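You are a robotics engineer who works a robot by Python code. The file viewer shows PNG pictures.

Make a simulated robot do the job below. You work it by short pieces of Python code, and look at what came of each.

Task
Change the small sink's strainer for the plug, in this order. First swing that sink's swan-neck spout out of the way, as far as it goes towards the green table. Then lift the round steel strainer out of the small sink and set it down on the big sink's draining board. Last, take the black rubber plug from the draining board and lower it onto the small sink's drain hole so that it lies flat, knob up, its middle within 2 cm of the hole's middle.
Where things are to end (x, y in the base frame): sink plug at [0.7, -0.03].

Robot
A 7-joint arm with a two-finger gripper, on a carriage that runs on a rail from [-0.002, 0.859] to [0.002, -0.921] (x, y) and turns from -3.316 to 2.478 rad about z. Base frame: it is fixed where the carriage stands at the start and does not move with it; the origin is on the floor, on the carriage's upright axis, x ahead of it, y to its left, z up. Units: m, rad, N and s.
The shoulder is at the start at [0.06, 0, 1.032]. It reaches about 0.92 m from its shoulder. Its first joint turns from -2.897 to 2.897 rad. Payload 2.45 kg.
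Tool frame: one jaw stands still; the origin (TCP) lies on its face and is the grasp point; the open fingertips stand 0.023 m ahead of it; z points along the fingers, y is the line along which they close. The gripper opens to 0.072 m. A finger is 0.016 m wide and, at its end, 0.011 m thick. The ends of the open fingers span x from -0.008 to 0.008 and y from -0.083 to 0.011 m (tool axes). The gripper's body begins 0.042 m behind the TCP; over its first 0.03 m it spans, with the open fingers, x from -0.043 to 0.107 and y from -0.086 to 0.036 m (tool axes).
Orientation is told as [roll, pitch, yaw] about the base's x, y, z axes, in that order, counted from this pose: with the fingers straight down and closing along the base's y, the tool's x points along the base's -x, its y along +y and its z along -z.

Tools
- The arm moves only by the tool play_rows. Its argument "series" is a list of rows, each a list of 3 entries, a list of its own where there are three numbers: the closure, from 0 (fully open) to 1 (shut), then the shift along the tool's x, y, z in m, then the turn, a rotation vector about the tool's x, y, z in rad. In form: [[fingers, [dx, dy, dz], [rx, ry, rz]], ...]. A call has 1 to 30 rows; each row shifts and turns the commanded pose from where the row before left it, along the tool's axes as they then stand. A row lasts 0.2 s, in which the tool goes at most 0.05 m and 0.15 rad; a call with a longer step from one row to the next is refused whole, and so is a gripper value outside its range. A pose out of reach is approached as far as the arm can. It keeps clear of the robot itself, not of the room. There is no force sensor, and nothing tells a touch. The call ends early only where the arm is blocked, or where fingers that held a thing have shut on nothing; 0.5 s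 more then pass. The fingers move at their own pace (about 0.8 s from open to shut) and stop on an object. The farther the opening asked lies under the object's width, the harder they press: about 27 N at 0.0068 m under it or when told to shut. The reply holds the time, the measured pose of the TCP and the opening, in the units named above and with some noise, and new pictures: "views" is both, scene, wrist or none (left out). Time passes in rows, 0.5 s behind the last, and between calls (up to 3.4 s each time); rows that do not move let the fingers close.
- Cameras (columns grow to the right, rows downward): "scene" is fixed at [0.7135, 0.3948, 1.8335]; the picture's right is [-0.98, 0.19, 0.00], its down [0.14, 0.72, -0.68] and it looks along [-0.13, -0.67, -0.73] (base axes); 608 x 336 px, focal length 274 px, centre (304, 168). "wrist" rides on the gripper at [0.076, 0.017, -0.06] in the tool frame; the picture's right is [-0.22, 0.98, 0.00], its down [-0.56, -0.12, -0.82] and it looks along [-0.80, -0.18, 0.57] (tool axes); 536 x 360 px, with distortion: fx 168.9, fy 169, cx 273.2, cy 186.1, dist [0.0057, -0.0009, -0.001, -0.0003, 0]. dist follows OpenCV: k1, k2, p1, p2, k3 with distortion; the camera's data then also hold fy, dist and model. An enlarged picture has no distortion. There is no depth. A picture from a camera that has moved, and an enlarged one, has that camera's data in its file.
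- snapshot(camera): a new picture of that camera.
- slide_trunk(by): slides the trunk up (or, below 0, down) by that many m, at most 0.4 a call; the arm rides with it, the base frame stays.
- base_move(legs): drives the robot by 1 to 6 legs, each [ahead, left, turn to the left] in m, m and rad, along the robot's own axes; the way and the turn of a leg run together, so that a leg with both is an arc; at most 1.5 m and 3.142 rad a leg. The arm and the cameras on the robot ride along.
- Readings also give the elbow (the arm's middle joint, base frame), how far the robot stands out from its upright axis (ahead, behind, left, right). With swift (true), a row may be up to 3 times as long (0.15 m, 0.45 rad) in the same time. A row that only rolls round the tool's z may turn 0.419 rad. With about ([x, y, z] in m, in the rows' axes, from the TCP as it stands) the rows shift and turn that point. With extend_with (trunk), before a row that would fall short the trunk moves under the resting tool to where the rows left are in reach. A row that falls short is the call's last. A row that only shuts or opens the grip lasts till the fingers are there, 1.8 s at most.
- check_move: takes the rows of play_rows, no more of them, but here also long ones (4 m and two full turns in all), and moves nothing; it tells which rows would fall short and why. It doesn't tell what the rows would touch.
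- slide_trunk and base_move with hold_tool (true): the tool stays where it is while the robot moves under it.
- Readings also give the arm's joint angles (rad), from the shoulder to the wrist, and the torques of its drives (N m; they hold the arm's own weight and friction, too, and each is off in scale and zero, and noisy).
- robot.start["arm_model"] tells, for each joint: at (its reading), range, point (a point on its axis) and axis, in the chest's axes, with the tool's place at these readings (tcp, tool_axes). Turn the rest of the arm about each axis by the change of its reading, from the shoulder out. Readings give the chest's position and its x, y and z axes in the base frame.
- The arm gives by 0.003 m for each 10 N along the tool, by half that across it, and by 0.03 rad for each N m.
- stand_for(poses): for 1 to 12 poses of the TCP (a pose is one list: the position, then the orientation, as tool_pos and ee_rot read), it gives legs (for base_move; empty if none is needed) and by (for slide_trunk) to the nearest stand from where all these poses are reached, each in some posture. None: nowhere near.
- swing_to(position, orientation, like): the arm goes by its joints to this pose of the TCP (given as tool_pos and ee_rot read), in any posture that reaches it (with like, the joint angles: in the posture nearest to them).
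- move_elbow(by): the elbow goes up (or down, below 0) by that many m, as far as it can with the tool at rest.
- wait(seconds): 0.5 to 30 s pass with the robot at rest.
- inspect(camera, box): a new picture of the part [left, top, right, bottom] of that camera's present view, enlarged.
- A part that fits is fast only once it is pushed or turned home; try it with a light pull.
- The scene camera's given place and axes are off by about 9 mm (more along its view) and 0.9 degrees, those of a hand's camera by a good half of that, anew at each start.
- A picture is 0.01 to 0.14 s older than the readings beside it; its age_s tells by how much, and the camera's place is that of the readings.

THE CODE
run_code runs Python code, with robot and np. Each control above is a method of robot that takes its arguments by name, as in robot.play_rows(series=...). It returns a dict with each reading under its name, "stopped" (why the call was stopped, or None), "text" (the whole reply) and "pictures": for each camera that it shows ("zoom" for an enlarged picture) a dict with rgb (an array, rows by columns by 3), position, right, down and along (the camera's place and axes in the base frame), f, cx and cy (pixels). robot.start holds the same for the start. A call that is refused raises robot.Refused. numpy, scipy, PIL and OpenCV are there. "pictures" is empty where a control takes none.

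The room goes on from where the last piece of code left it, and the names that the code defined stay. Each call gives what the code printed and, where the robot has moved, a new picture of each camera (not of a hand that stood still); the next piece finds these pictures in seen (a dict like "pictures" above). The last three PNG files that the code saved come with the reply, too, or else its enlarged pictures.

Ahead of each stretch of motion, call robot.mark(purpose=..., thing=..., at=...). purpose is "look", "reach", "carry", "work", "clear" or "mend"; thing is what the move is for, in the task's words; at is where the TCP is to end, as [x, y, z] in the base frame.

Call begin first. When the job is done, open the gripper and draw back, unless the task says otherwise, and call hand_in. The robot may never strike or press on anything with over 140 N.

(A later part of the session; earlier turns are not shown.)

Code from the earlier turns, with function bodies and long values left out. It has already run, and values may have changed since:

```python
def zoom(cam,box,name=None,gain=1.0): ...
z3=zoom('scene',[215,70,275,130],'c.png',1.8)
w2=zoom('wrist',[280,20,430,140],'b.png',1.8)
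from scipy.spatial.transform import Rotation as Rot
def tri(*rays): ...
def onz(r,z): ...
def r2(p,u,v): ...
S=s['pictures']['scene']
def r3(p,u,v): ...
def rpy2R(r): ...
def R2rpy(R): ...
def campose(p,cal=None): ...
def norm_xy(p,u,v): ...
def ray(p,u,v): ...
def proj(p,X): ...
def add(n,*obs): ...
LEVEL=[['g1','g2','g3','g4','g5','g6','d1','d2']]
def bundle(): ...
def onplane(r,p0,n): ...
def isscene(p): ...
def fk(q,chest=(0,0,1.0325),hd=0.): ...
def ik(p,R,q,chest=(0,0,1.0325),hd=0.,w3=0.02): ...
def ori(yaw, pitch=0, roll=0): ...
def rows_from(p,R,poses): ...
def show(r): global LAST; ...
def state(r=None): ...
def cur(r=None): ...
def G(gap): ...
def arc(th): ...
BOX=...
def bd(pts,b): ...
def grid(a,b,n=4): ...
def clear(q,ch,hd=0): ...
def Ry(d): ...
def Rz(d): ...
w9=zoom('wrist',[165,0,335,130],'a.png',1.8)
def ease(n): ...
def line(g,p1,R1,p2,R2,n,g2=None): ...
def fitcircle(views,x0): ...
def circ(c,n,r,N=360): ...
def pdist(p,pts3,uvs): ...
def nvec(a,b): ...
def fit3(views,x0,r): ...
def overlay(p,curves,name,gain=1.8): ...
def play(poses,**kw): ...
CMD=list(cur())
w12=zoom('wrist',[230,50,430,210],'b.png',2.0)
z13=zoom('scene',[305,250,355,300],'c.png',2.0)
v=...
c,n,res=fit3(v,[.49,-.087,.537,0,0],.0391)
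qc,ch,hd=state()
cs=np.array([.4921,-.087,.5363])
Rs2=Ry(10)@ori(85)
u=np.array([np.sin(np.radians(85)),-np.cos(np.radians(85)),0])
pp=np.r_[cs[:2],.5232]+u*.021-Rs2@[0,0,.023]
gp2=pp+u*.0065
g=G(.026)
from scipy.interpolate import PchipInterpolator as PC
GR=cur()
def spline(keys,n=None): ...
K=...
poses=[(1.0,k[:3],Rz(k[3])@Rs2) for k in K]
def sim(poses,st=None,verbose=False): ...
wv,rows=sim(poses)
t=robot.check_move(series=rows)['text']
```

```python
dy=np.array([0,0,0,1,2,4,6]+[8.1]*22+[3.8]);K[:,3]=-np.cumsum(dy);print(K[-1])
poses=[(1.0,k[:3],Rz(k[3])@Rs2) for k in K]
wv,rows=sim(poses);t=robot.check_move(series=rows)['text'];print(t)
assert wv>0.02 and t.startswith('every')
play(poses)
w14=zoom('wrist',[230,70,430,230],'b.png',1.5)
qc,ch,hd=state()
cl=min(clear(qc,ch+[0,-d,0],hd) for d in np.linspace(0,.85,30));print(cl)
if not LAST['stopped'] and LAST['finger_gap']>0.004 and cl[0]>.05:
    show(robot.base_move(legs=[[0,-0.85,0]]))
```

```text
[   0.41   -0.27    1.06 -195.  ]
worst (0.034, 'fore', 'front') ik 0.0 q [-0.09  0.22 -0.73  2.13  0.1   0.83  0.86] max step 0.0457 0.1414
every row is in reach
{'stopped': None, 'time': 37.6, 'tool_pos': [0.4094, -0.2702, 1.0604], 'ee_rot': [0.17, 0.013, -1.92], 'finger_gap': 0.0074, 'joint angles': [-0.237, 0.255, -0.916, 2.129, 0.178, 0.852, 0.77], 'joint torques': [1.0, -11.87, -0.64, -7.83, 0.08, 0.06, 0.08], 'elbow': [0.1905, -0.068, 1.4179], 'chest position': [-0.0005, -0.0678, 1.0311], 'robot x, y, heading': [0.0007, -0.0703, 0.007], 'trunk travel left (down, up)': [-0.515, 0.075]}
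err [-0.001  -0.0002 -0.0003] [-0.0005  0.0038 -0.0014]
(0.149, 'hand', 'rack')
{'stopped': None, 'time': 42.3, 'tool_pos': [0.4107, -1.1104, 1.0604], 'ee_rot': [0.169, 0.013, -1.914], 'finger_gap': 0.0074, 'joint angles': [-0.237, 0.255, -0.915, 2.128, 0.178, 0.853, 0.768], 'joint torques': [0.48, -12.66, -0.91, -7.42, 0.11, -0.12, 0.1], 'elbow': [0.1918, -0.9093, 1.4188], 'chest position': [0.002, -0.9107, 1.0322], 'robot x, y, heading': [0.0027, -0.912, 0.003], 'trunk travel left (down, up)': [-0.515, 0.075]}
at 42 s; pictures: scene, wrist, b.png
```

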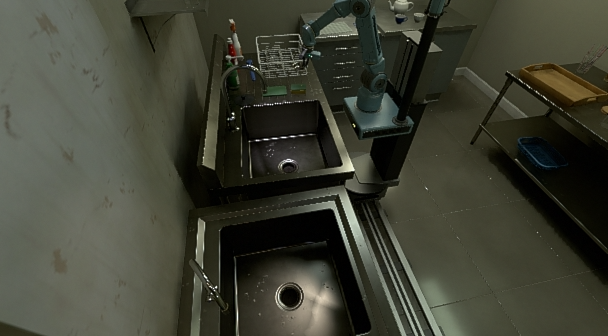

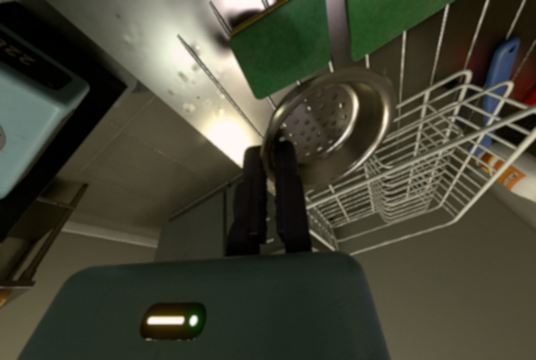

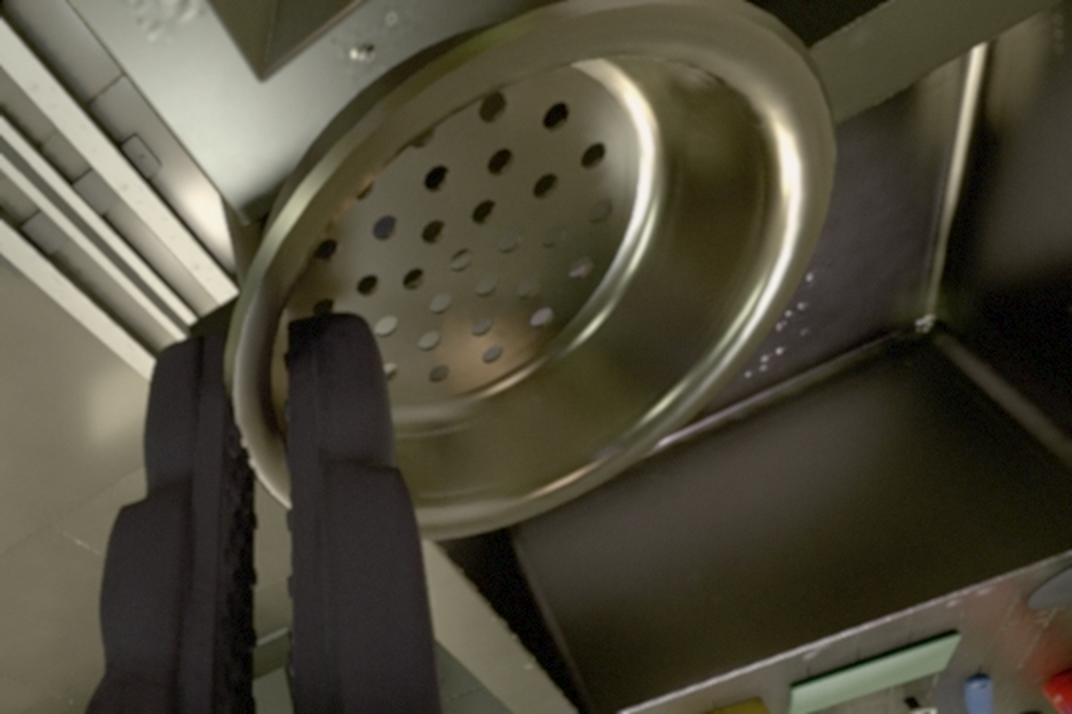

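```python
CMD=list(cur())
w15=zoom('wrist',[160,0,370,125],'a.png',1.3)
w16=zoom('wrist',[380,0,536,170],'b.png',1.4)
z15=zoom('scene',[255,48,325,106],'c.png',1.6)
```

```text
at 42 s; pictures: a.png, b.png, c.png
```

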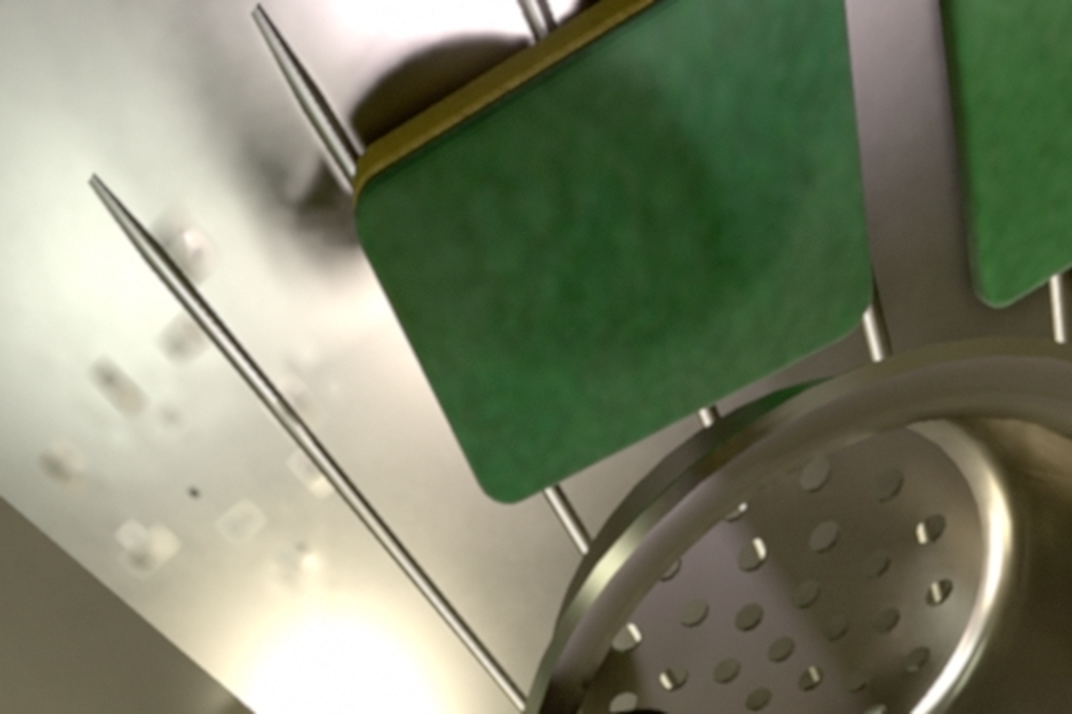

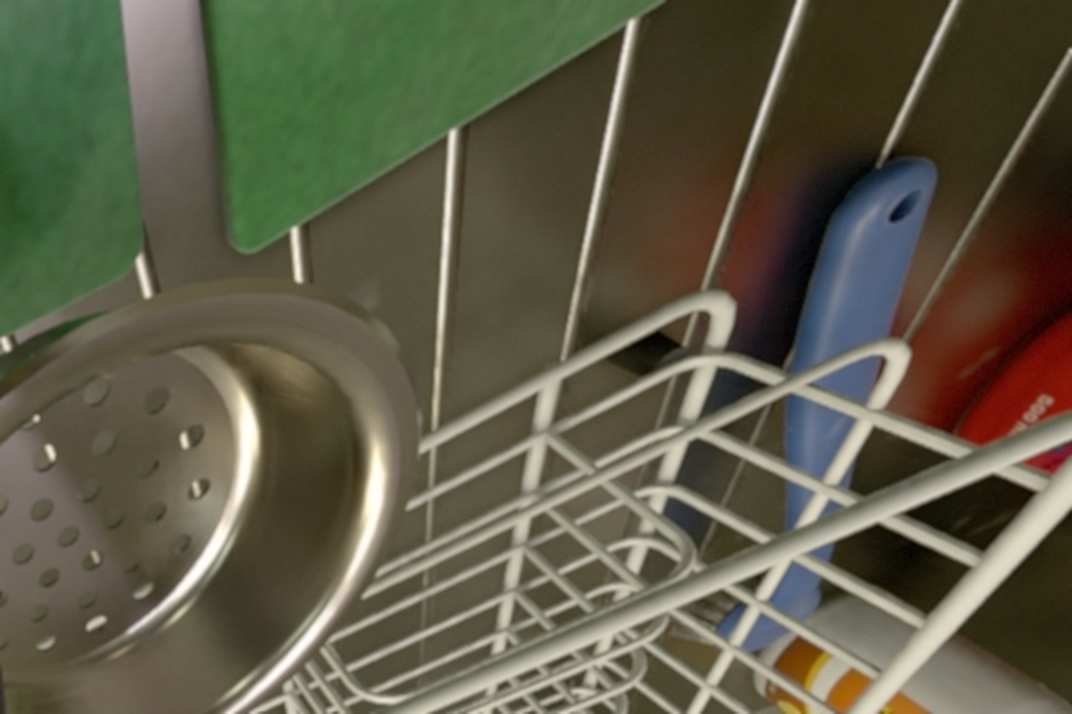

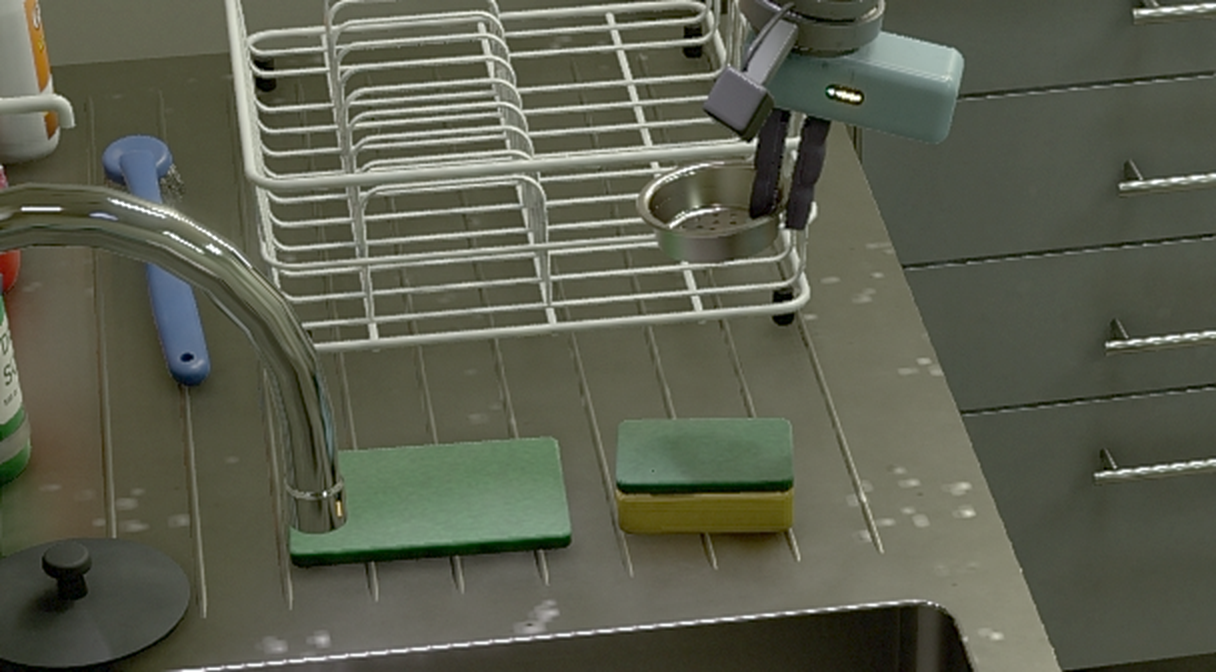

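```python
add('g0',(z15,881,552),(w15,93,178));LEVEL[0].append('g0')
add('g1',(z15,799,561),(w15,256,7))
add('spFR',(z15,789,420),(w15,505,501))
add('spFL',(z15,620,423),(w15,866,312))
add('padFR',(z15,554,438),(w15,990,305),(w16,243,251))
add('brush',(z15,187,357),(w16,905,207))
add('rk1',(z15,375,343),(w16,553,376))
add('d3',(z15,858,502),(w15,190,249));LEVEL[0].append('d3')
P=bundle()
for k in ('g0','g1','g6','d3','spFR','spFL','padFR','brush','rk1','strc','crumb','drain','pump'): print(k,P[k])
# rack top rim: intersection of the two view planes
def plane(p,a,b):
    o,d1=r2(p,*a);_,d2=r2(p,*b);return o,np.cross(d1,d2)
o,nn=plane(w16,(420,708),(1060,428))
for uv in [(300,185),(550,165),(750,151)]: print('rack top',onplane(r2(z15,*uv),o,nn))
o,nn=plane(w16,(430,442),(680,305))
for uv in [(400,341),(750,312)]: print('rack low',onplane(r2(z15,*uv),o,nn))
pc,Rc=cur()
w14b=dict(w14);
for k in ('position','right','down','along'): w14b[k]=w15[k]
w13b=dict(w14b)
c,n,res=fit3([(w14b,[(226,370),(250,260),(330,150),(470,38),(760,12),(835,150),(790,300),(660,445),(450,538)])],[.44,-1.12,1.05,0,0],.0391);print('held now',c,n,res)
c0,n0,res=fit3([(w13b,[(220,370),(250,260),(340,145),(500,45),(700,10),(800,45),(859,180),(810,320),(660,462),(450,546)])],[.44,-1.12,1.05,0,0],.0391);print('at grip',c0,n0,res)
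print('expected at grip',pc+Rc@GR[1].T@(cs-GR[0]),pc)
```

```text
cal [-0.0035  0.003   0.0147 -0.0088  0.0011  0.0014] [-0.0024 -0.0001  0.0058  0.0047  0.0122  0.0045] rms 1.0
g0 [ 0.3711 -1.0501  0.8752]
g1 [ 0.416  -1.0511  0.8751]
g6 [ 0.6398 -1.0588  0.8752]
d3 [ 0.3778 -1.0682  0.8763]
spFR [ 0.4057 -1.1374  0.9064]
spFL [ 0.4935 -1.1523  0.9059]
padFR [ 0.5264 -1.1809  0.8838]
brush [ 0.7199 -1.2987  0.8887]
rk1 [ 0.6137 -1.2824  0.8946]
strc [ 0.4983 -0.09    0.5155]
crumb [ 0.5221 -0.0351  0.5145]
drain [ 0.6995 -0.0287  0.5091]
pump [ 0.848  -1.2356  1.0724]
rack top [ 0.6457 -1.2863  0.9904]
rack top [ 0.5047 -1.3144  0.9745]
rack top [ 0.3791 -1.3741  0.942 ]
rack low [ 0.5999 -1.2789  0.897 ]
rack low [ 0.3967 -1.2842  0.8903]
held now [ 0.445  -1.1213  1.0463] [ 0.07  -0.006  0.998] [ 1.2 -2.9  2.  -0.2 -0.3  0.3  0.1 -0.2 -0.1]
at grip [ 0.4442 -1.1209  1.0491] [ 0.001 -0.01   1.   ] [ 2.3 -1.6 -1.9  1.4  1.  -1.   0.2 -0.9  2.7 -2.2]
expected at grip [ 0.44153259 -1.12145565  1.05040391] [ 0.41155243 -1.11060335  1.06038169]
at 42 s; pictures: none, as the robot has not moved
```

```python
print([onz(r2(w16,*uv),.998) for uv in [(420,708),(1060,428)]],onz(r2(z15,750,151),.998))
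BOX['rack']=([.35,-1.72,0],[.675,-1.264,1.005]);BOX['soap']=([.81,-1.28,.87],[.89,-1.195,1.03]);BOX['pump']=([.755,-1.25,1.05],[.87,-1.215,1.09])
pl=np.array([.402,-1.188,.9078]);Rp=CMD[1]
K=spline([[0,*CMD[0]],[1,.411,-1.119,1.053],[4,.404,-1.174,.995],[6,.402,-1.188,.95],[8,*(pl+[0,0,.014])],[10,*(pl+[0,0,.002])],[11,*pl]])
poses=[(1.0,k,Rp) for k in K];wv,rows=sim(poses);assert wv>.015
robot.mark(purpose='carry',thing='round steel strainer',at=pl.tolist())
play(poses)
w17=zoom('wrist',[230,70,430,230],'b.png',1.5)
z16=zoom('scene',[270,62,325,102],'c.png',1.6)
```

```text
[array([ 0.5106, -1.2702,  0.998 ]), array([ 0.6513, -1.272 ,  0.998 ])] [ 0.4005 -1.2618  0.998 ]
worst (0.025, 'hand', 'rack') ik 0.0 q [ 0.38  0.57 -0.44  2.17  0.72  0.48  0.29] max step 0.0305 0.0
{'stopped': None, 'time': 44.8, 'tool_pos': [0.4033, -1.1872, 0.9092], 'ee_rot': [0.179, 0.013, -1.913], 'finger_gap': 0.0074, 'joint angles': [0.314, 0.585, -0.524, 2.171, 0.805, 0.524, 0.194], 'joint torques': [0.61, -16.43, -1.37, -4.8, -0.08, -0.05, 0.18], 'elbow': [0.2948, -1.0036, 1.3528], 'chest position': [0.0019, -0.9108, 1.0323], 'robot x, y, heading': [0.0027, -0.9123, 0.003], 'trunk travel left (down, up)': [-0.515, 0.075]}
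err [ 0.0012 -0.      0.0014] [-0.0033 -0.0087 -0.0008]
at 45 s; pictures: scene, wrist, b.png, c.png
```

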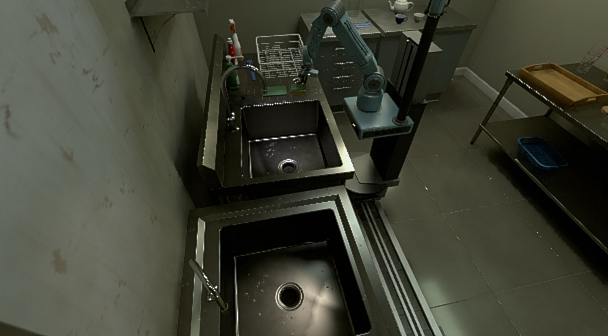

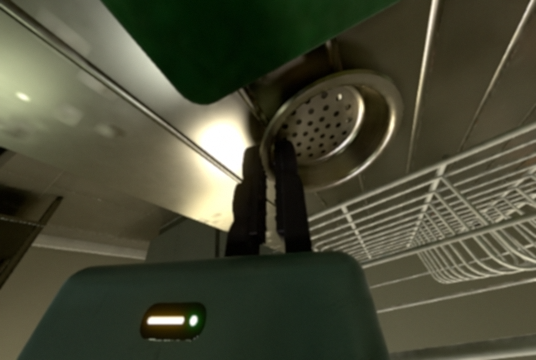

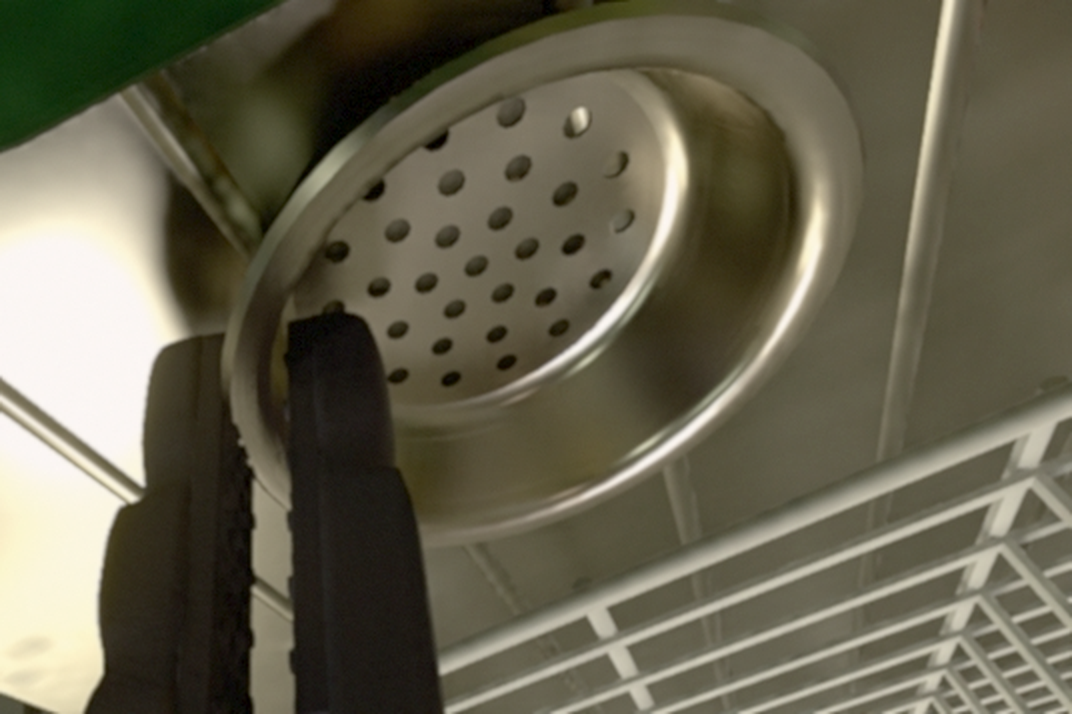

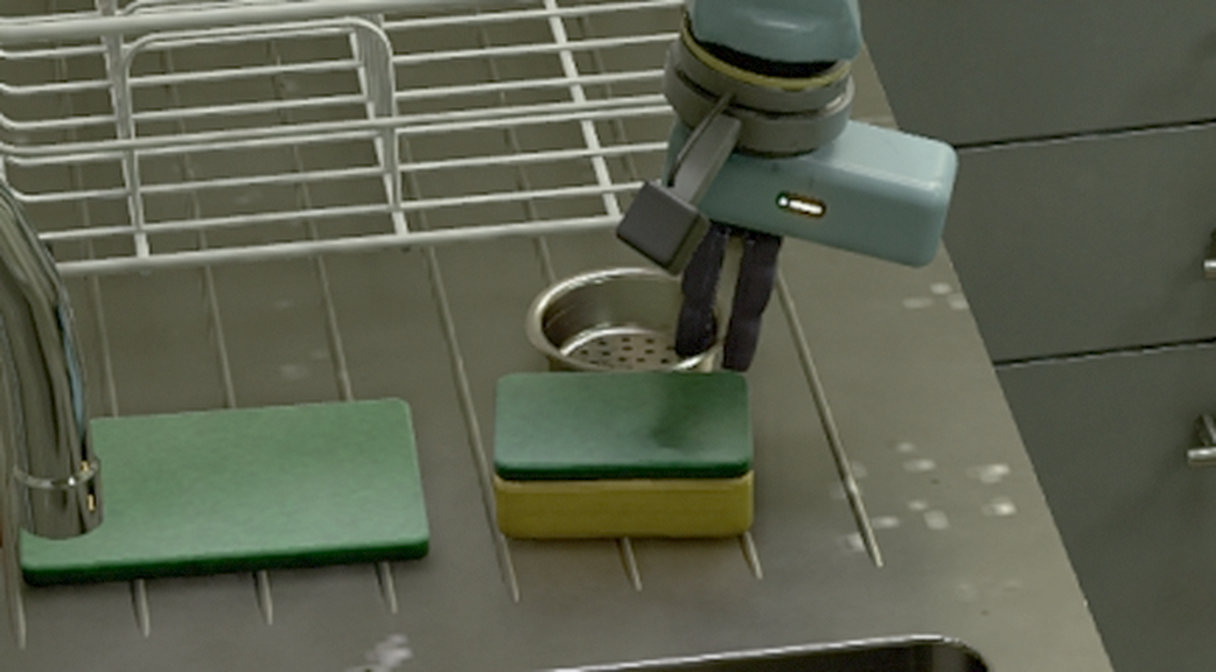

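```python
pts=np.array([onz(r2(z3,*uv),.877) for uv in [(486,348),(709,325),(585,400),(610,273)]]);pc0=pts.mean(0);print(pc0,np.linalg.norm(pts[0]-pts[1]),np.linalg.norm(pts[2]-pts[3]))
print('knob top',tri(r2(z3,588,291),(pc0,np.array([0,0,1.]))))
Rk=ori(-14,16)
gk=np.r_[pc0[:2],.900]+Rk@[0,.014,-.012];prek=gk+Rk@[0,.008,-.062];print(gk,prek)
inw=Rp@[0,1,0];inw[2]=0
g=G(.024)
rel=[(g,pl,Rp),(g,pl+inw*.004+[0,0,.003],Rp),(g,pl+inw*.005+[0,0,.018],Rp),(g,pl+inw*.005+[0,.004,.042],Rp)]
a0=rel[-1][1]
K=spline([[0,*a0,0],[2,.425,-1.15,.985,.12],[6,.55,-1.09,1.0,.44],[11,.73,-1.065,.99,.85],[13,*(prek+[-.008,0,.005]),.975],[14,*prek,1]])
rv=Rot.from_matrix(Rk@Rp.T).as_rotvec()
tr=[(G(.024+.026*k[3]),k[:3],Rot.from_rotvec(rv*k[3]).as_matrix()@Rp) for k in K]
wv,rows=sim(rel+tr);t=robot.check_move(series=rows)['text'];print(t)
assert wv>0.015 and t.startswith('every') and max(np.linalg.norm(r[2]) for r in rows)<.15 and max(np.linalg.norm(r[1]) for r in rows)<.05
robot.mark(purpose='clear',thing='round steel strainer',at=a0.tolist())
play(rel)
assert not LAST['stopped']
robot.mark(purpose='reach',thing='black rubber plug',at=gk.tolist())
play(tr)
w18=zoom('wrist',[150,10,350,170],'b.png',1.7)
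z17=zoom('scene',[225,62,320,112],'c.png',1.6)
```

```text
[ 0.7946  -1.08265  0.877  ] 0.11940820742310802 0.1209338662244782
knob top (array([ 0.795 , -1.0826,  0.9049]), [0.0004, 0.0004])
[ 0.79477751 -1.06826567  0.91153514] [ 0.780131   -1.05636897  0.97113337]
worst (0.024, 'hand', 'rack') ik 0.0 q [ 0.12  1.02 -0.21  0.89 -0.1   1.13 -0.36] max step 0.0398 0.1436
every row is in reach
{'stopped': None, 'time': 46.5, 'tool_pos': [0.4078, -1.1859, 0.9497], 'ee_rot': [0.171, 0.013, -1.913], 'finger_gap': 0.0246, 'joint angles': [0.208, 0.522, -0.642, 2.136, 0.621, 0.646, 0.321], 'joint torques': [0.74, -18.36, -1.63, -5.92, 0.06, 0.01, 0.14], 'elbow': [0.2829, -0.9791, 1.3678], 'chest position': [0.0023, -0.9111, 1.0321], 'robot x, y, heading': [0.0027, -0.9123, 0.003], 'trunk travel left (down, up)': [-0.515, 0.075]}
err [ 0.0012 -0.0002 -0.0001] [-0.0001 -0.0003  0.0005]
{'stopped': None, 'time': 49.9, 'tool_pos': [0.7814, -1.0573, 0.9708], 'ee_rot': [0.001, -0.278, -0.242], 'finger_gap': 0.0507, 'joint angles': [0.098, 1.028, -0.281, 0.883, -0.038, 1.152, -0.4], 'joint torques': [0.49, -32.65, -0.77, -8.52, -0.01, -0.42, 0.11], 'elbow': [0.4263, -0.954, 1.2097], 'chest position': [0.0023, -0.911, 1.0322], 'robot x, y, heading': [0.0027, -0.9123, 0.003], 'trunk travel left (down, up)': [-0.515, 0.075]}
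err [ 0.0012 -0.0008 -0.0001] [0.0005 0.0019 0.0023]
at 50 s; pictures: scene, wrist, b.png, c.png
```

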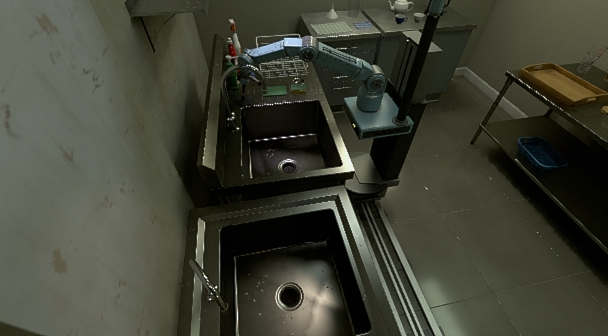

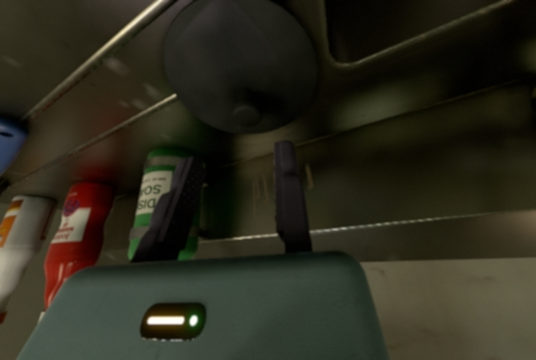

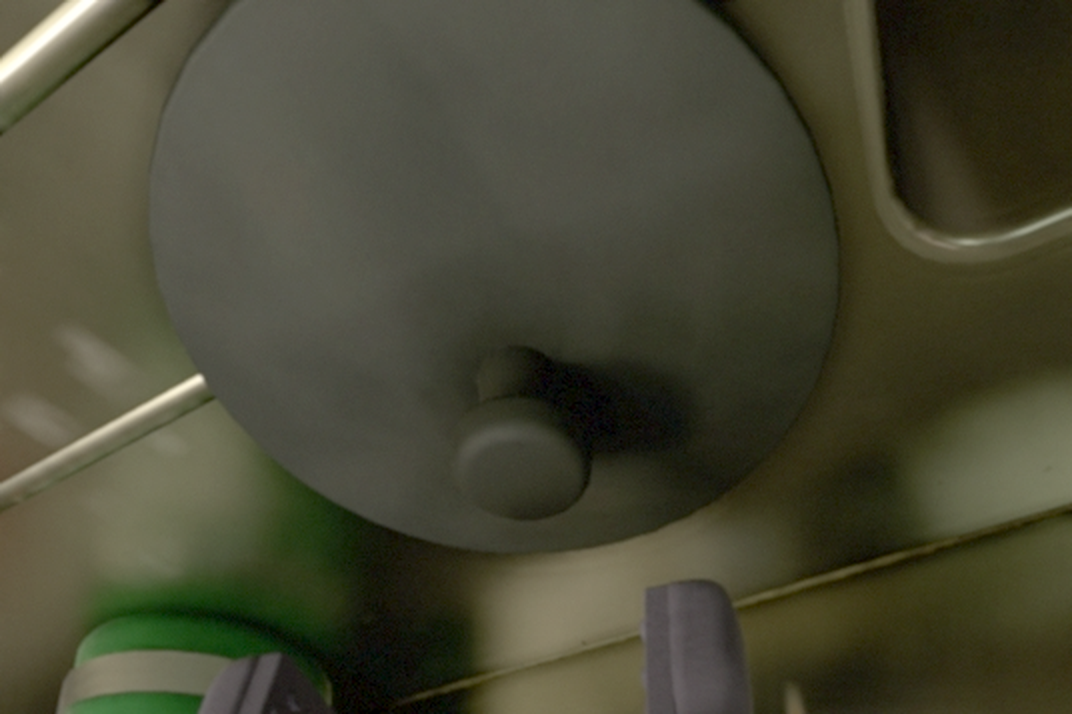

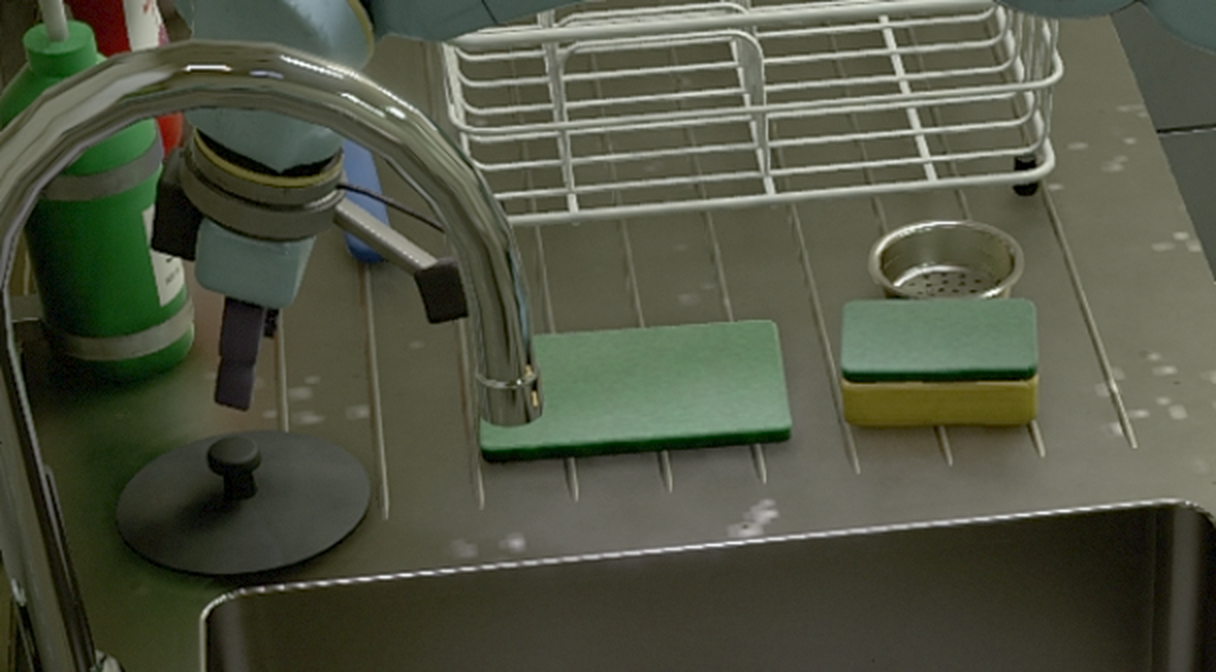

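```python
print(fitcircle([(w18,[(235,2),(165,100),(150,220),(205,378),(330,500),(520,554),(720,497),(820,370),(838,240),(780,85)]),(z3,[(486,348),(709,325),(585,400),(610,273)])],[.795,-1.083,.877,.06]))
kt,e=tri(r2(w18,523,470),r2(z3,588,291),r2(z17,233,450));print('top',kt,e)
kb,e=tri(r2(w18,515,378),r2(z3,594,324));print('stem base',kb,e)
o,R=campose(w18);print('cap dia',138/2/w18['f']*((kt-[0,0,.003]-o)@R[:,2]),'stem',80/2/w18['f']*((kb-o)@R[:,2]))
pc,Rc=cur();print(pc,LAST['tool_pos'])
print('tip proj',proj(z17,pc+Rc@[0,.011,.023])*2, proj(w18,pc+Rc@[.008,0,.023])*2)
```

```text
(array([ 0.7959, -1.084 ,  0.8773,  0.0602]), array([-0.8, -0.3, -0.3,  0. ,  1.2,  0.7,  0.3,  0. , -0.1, -0.4, -1.8,  1. ,  1.1, -0.6]))
top [ 0.7955 -1.0831  0.9051] [0.0004, 0.0004, 0.0001]
stem base [ 0.7956 -1.0846  0.8832] [0.0, 0.0]
cap dia 0.0247534126194002 stem 0.015088501773087177
[ 0.78134332 -1.0571709   0.97100416] [0.7814, -1.0573, 0.9708]
tip proj [232.59888518 406.80580183] [632.49277178 574.36988578]
at 50 s; pictures: none, as the robot has not moved
```

```python
kn=np.array([.7957,-1.0837,.901]);off=np.array([.0012,-.0008,0])
gk=kn+Rk@[0,.012,-.011]-off
robot.mark(purpose='reach',thing='black rubber plug',at=gk.tolist())
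poses=[(G(gp_),gk+Rk@[0,dy_,dz_],Rk) for gp_,dy_,dz_ in [(.05,.01,-.05),(.046,.009,-.03),(.043,.008,-.013),(.04,.005,-.003),(.035,0,0),(.032,0,0)]]+[(1.0,gk,Rk)]
wv,rows=sim(poses);assert wv>.015
play(poses)
GK=cur()
w19=zoom('wrist',[110,20,400,250],'b.png',1.8)
z18=zoom('scene',[222,78,272,112],'c.png',1.7)
```

```text
worst (0.048, 'hand', 'big') ik 0.0 q [ 0.14  1.14 -0.24  0.81 -0.04  1.09 -0.37] max step 0.02 0.0
{'stopped': None, 'time': 52.0, 'tool_pos': [0.796, -1.0709, 0.911], 'ee_rot': [0.001, -0.28, -0.24], 'finger_gap': 0.0247, 'joint angles': [0.131, 1.15, -0.26, 0.803, -0.014, 1.094, -0.391], 'joint torques': [0.18, -33.44, -0.5, -8.62, 0.0, -0.27, 0.07], 'elbow': [0.4462, -0.9673, 1.1666], 'chest position': [0.0022, -0.911, 1.0322], 'robot x, y, heading': [0.0027, -0.9123, 0.003], 'trunk travel left (down, up)': [-0.515, 0.075]}
err [ 0.0013 -0.0003 -0.0008] [ 0.0005 -0.0004  0.0042]
at 52 s; pictures: scene, wrist, b.png, c.png
```

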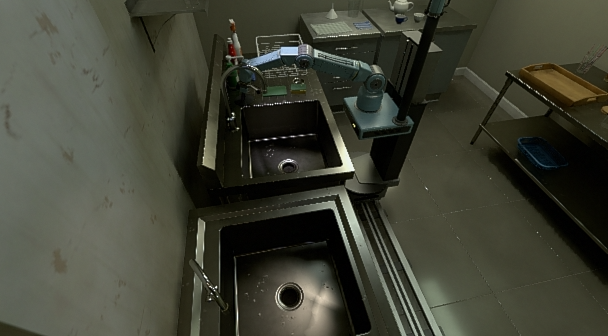

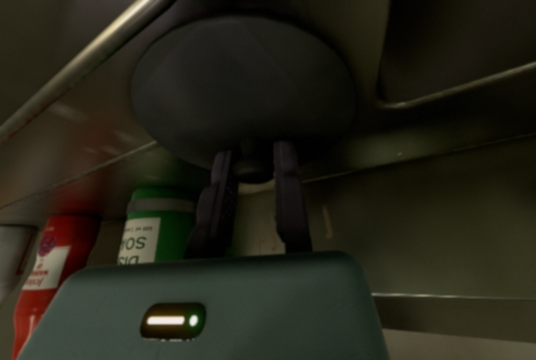

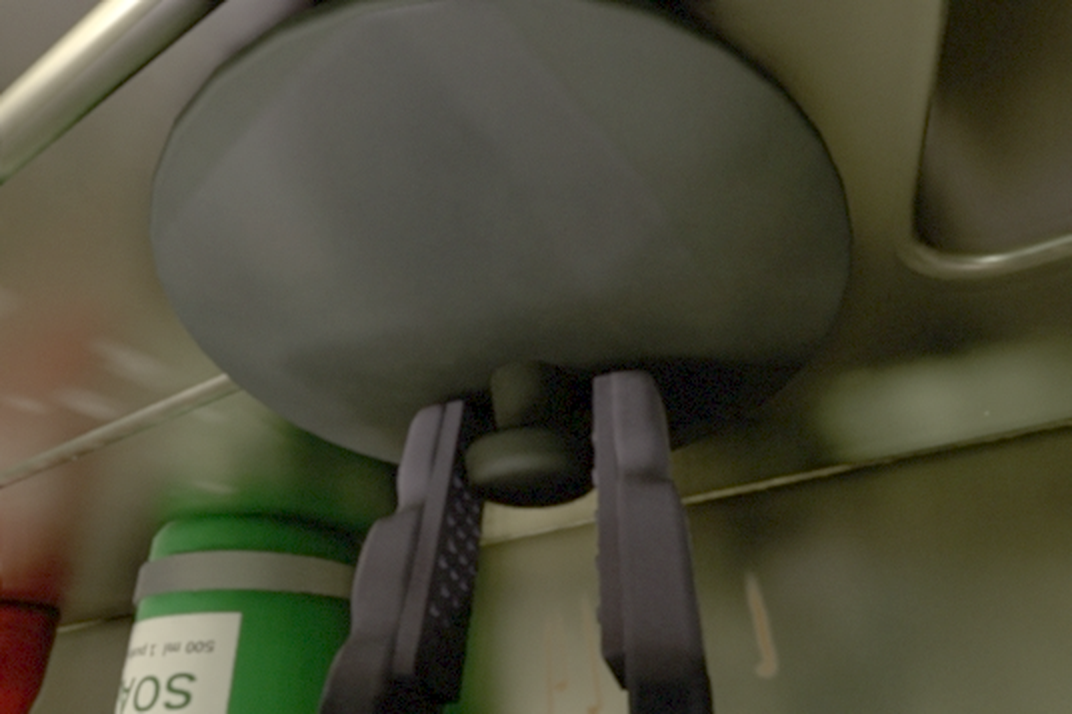

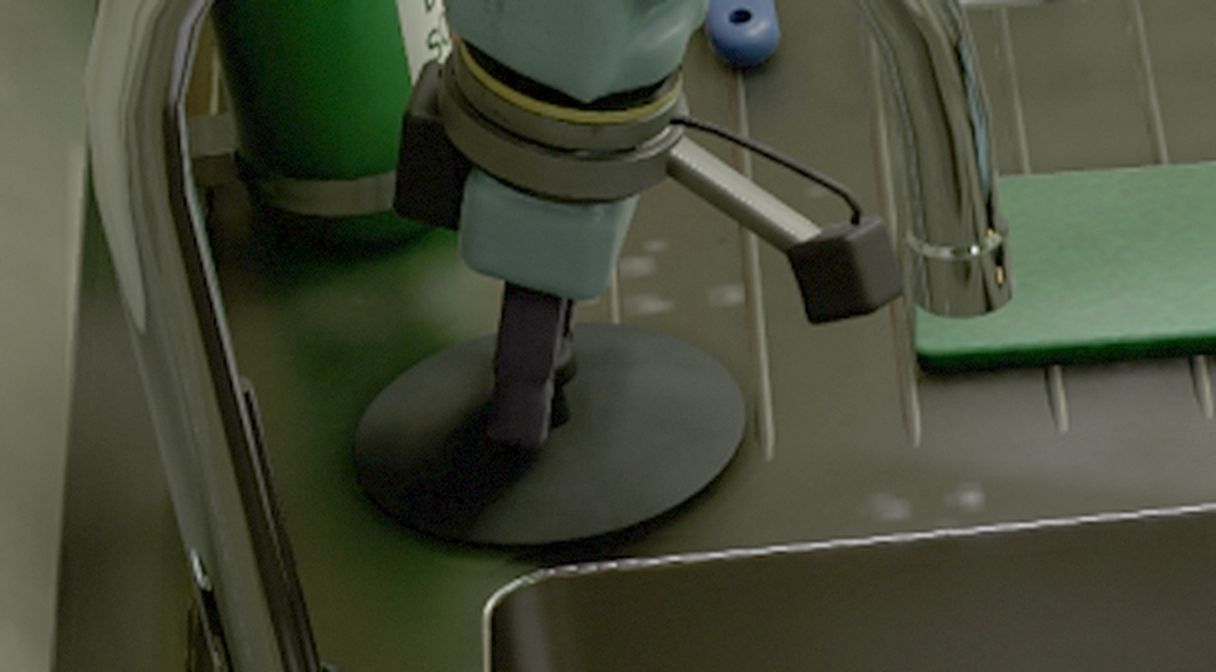

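```python
K=spline([[0,*gk],[1,*(gk+[0,0,.008])],[3,.77,-1.062,.96],[6,.66,-1.035,.985],[9,.555,-1.01,.985],[10,.54,-1.007,.985]])
poses=[(1.0,k,Rk) for k in K];wv,rows=sim(poses);assert wv>.02
robot.mark(purpose='carry',thing='black rubber plug',at=[0.70,-0.017,0.548])
play(poses)
qc,ch,hd=state()
cl=min(clear(qc,ch+[0,d,0],hd) for d in np.linspace(0,.76,30));print(cl)
if not LAST['stopped'] and LAST['finger_gap']>0.012 and cl[0]>.05:
    show(robot.base_move(legs=[[0,0.76,0]]))
CMD=list(cur())
w20=zoom('wrist',[110,0,400,230],'b.png',1.8)
u_=proj(S,CMD[0]);print(u_)
z19=zoom('scene',[int(u_[0]-35),int(u_[1]-25),int(u_[0]+35),int(u_[1]+25)],'c.png',1.7)
```

```text
worst (0.049, 'hand', 'soap') ik 0.0 q [ 0.02  0.43 -0.23  2.03  0.1   0.48 -0.27] max step 0.0432 0.0
{'stopped': None, 'time': 54.5, 'tool_pos': [0.5383, -1.0075, 0.9854], 'ee_rot': [0.001, -0.28, -0.24], 'finger_gap': 0.0247, 'joint angles': [-0.021, 0.436, -0.286, 2.033, 0.155, 0.487, -0.339], 'joint torques': [0.27, -20.24, -0.39, -7.22, -0.11, -0.26, 0.01], 'elbow': [0.2691, -0.915, 1.3864], 'chest position': [0.0023, -0.911, 1.0321], 'robot x, y, heading': [0.0027, -0.9123, 0.003], 'trunk travel left (down, up)': [-0.515, 0.075]}
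err [-0.0014 -0.0006  0.0005] [ 0.0001 -0.0009  0.0049]
(0.09, 'hand', 'bigspout')
{'stopped': None, 'time': 58.8, 'tool_pos': [0.5408, -0.2303, 0.9845], 'ee_rot': [-0.002, -0.279, -0.222], 'finger_gap': 0.0247, 'joint angles': [-0.019, 0.438, -0.286, 2.03, 0.155, 0.489, -0.339], 'joint torques': [0.94, -20.21, 0.07, -7.45, 0.0, -0.24, 0.03], 'elbow': [0.2655, -0.1397, 1.3847], 'chest position': [0.0011, -0.1439, 1.0313], 'robot x, y, heading': [-0.0014, -0.1429, 0.027], 'trunk travel left (down, up)': [-0.515, 0.075]}
[317.54444414 192.67493336]
at 59 s; pictures: scene, wrist, b.png, c.png
```

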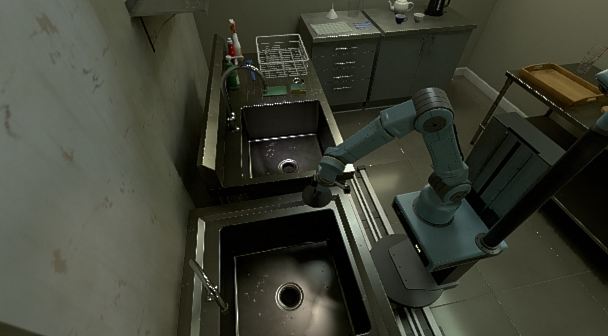

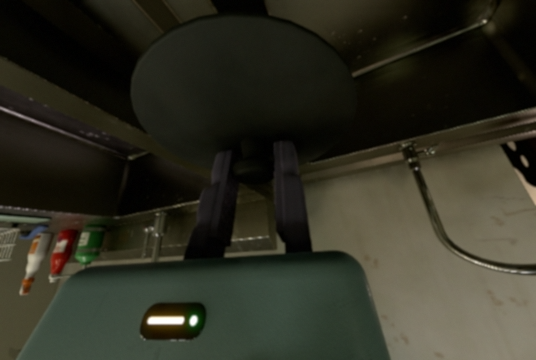

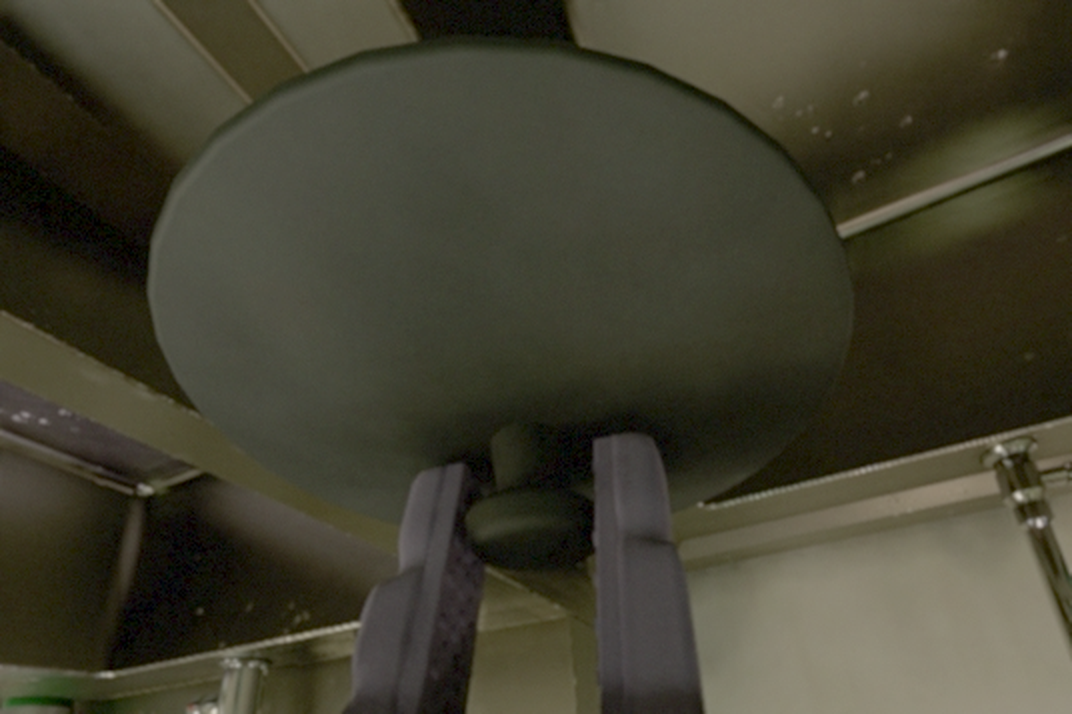

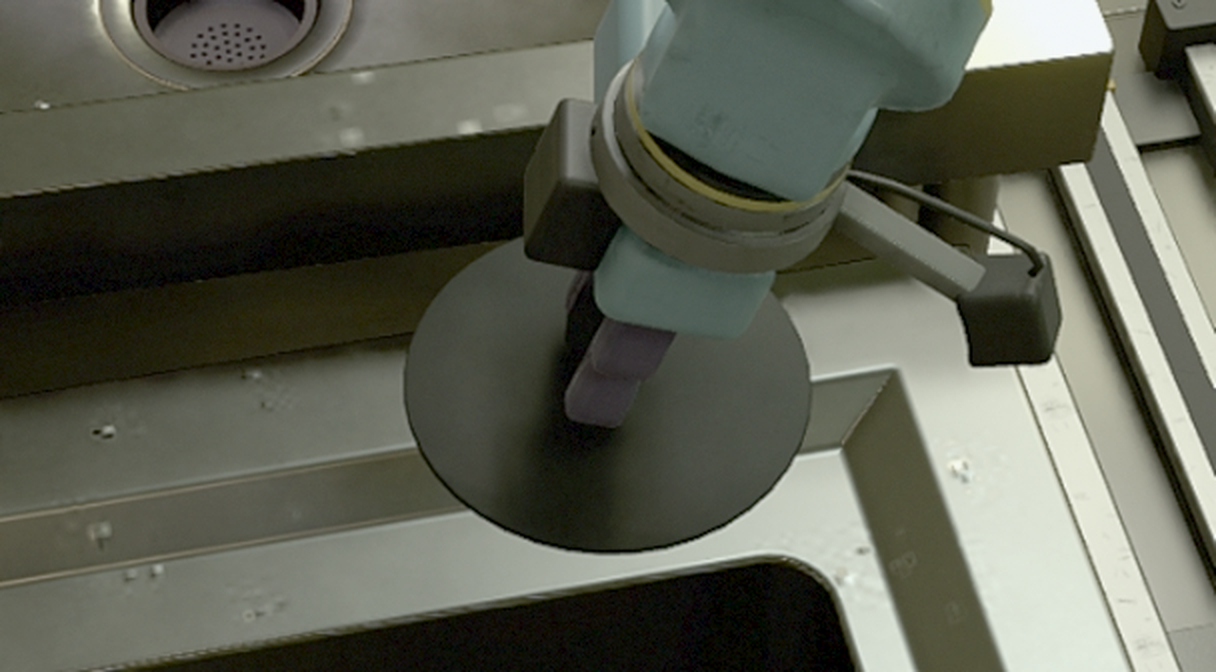

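```python
c,n,res=fit3([(w20,[(148,280),(170,195),(230,125),(340,67),(470,47),(620,65),(740,120),(825,215),(853,300),(800,430),(720,493),(195,410),(300,487),(385,521)]),(z19,[(404,385),(440,290),(510,243),(470,500),(610,552),(750,502),(811,390),(780,305)])],[.54,-.24,.95,0,0],.0602)
pc,Rc=cur();print(c,n,res,pc, np.degrees(np.arccos(n[2])))
ct=Rc.T@(c-pc);nt=Rc.T@n;print(ct,nt)
z20=zoom('scene',[265,275,315,317],'c.png',1.5)
```

```text
[ 0.5399 -0.2433  0.9519] [ 0.024 -0.008  1.   ] [ 2.3  2.1  1.3 -0.5  0.2 -1.  -0.9  3.7  0.4  1.8 -0.9 -2.7  0.2 -1.2  5.5  3.7  4.6  7.2 -2.   0.5 -1.7  1.6] [ 0.54051963 -0.23072554  0.9845781 ] 0.0
[ 0.00692935 -0.01237058  0.0320205 ] [-0.29992702 -0.00346    -0.95429126]
at 59 s; pictures: c.png
```

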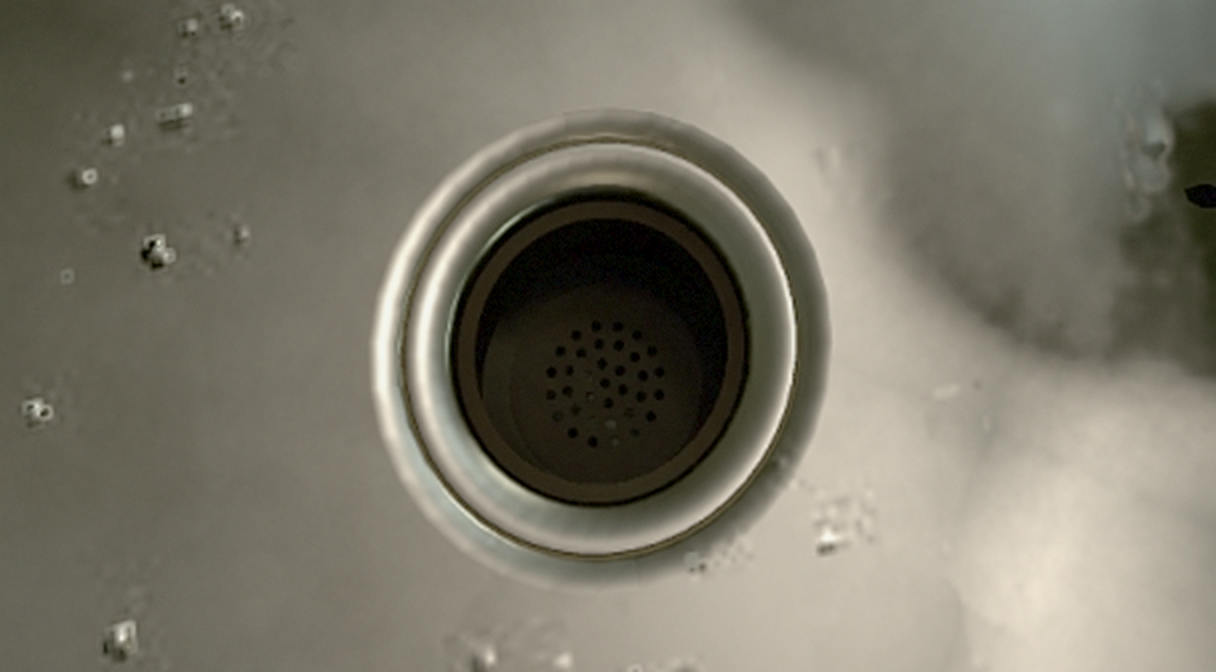

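```python
dr,res=fitcircle([(z20,[(404,360),(798,345),(603,138),(598,558),(460,205),(740,495)]),(w9,[(132,490),(240,380),(426,560),(320,662),(205,615),(370,440)]),(w2,[(418,430),(580,380),(530,326),(475,487)])],[.7,-.03,.51,.057]);print(dr,res)
nn=n/np.linalg.norm(n);Rlev=Rot.from_rotvec(np.cross(nn,[0,0,1])).as_matrix()
Rd=Rz(15)@Rlev@CMD[1]
pd=np.array([.700,-.0295,.5148])-Rd@ct;print(pd,Rd@nt)
K=spline([[0,*CMD[0],0],[1,*(CMD[0]+[.008,.011,-.003]),.04],[5,.635,-.105,.905,.5],[10,.69,-.03,.73,.95],[13,*(pd+[-.001,-.001,.072]),1],[15,*(pd+[0,0,.024]),1],[17,*(pd+[0,0,.005]),1],[19,*pd,1]])
rv=Rot.from_matrix(Rd@CMD[1].T).as_rotvec()
poses=[(1.0,k[:3],Rot.from_rotvec(rv*k[3]).as_matrix()@CMD[1]) for k in K]
wv,rows=sim(poses);t=robot.check_move(series=rows)['text'];print(t)
assert wv>0.03 and t.startswith('every') and np.linalg.norm(dr[:2]-[.7,-.0295])<.004
robot.mark(purpose='carry',thing='black rubber plug',at=pd.tolist())
play(poses)
w21=zoom('wrist',[110,0,400,230],'b.png',1.8)
z21=zoom('scene',[265,275,315,317],'c.png',1.7)
```

```text
[ 0.7001 -0.0295  0.5127  0.0561] [-0.5 -0.1  0.4  0.3  0.2  0.8  1.5  1.  -0.8 -0.9 -2.5 -1.6 -1.3  1.7  0.5  1.4]
[ 0.69652023 -0.01714418  0.54738196] [ 0.00000269 -0.00000016  1.00031995]
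worst (0.062, 'fore', 'front') ik 0.0 q [-0.26  1.59 -0.14  1.06  0.24  0.24 -0.08] max step 0.0482 0.0355
every row is in reach
{'stopped': None, 'time': 62.8, 'tool_pos': [0.6952, -0.0142, 0.5476], 'ee_rot': [0.002, -0.305, 0.034], 'finger_gap': 0.0247, 'joint angles': [-0.257, 1.59, -0.143, 1.061, 0.246, 0.237, -0.079], 'joint torques': [-0.48, -30.27, -0.32, -6.1, -0.07, -0.22, 0.12], 'elbow': [0.4494, -0.0359, 0.988], 'chest position': [0.0006, -0.1435, 1.0313], 'robot x, y, heading': [-0.0015, -0.1425, 0.027], 'trunk travel left (down, up)': [-0.515, 0.075]}
err [-0.0014  0.0022  0.    ] [ 0.0036  0.0001 -0.0036]
at 63 s; pictures: scene, wrist, b.png, c.png
```

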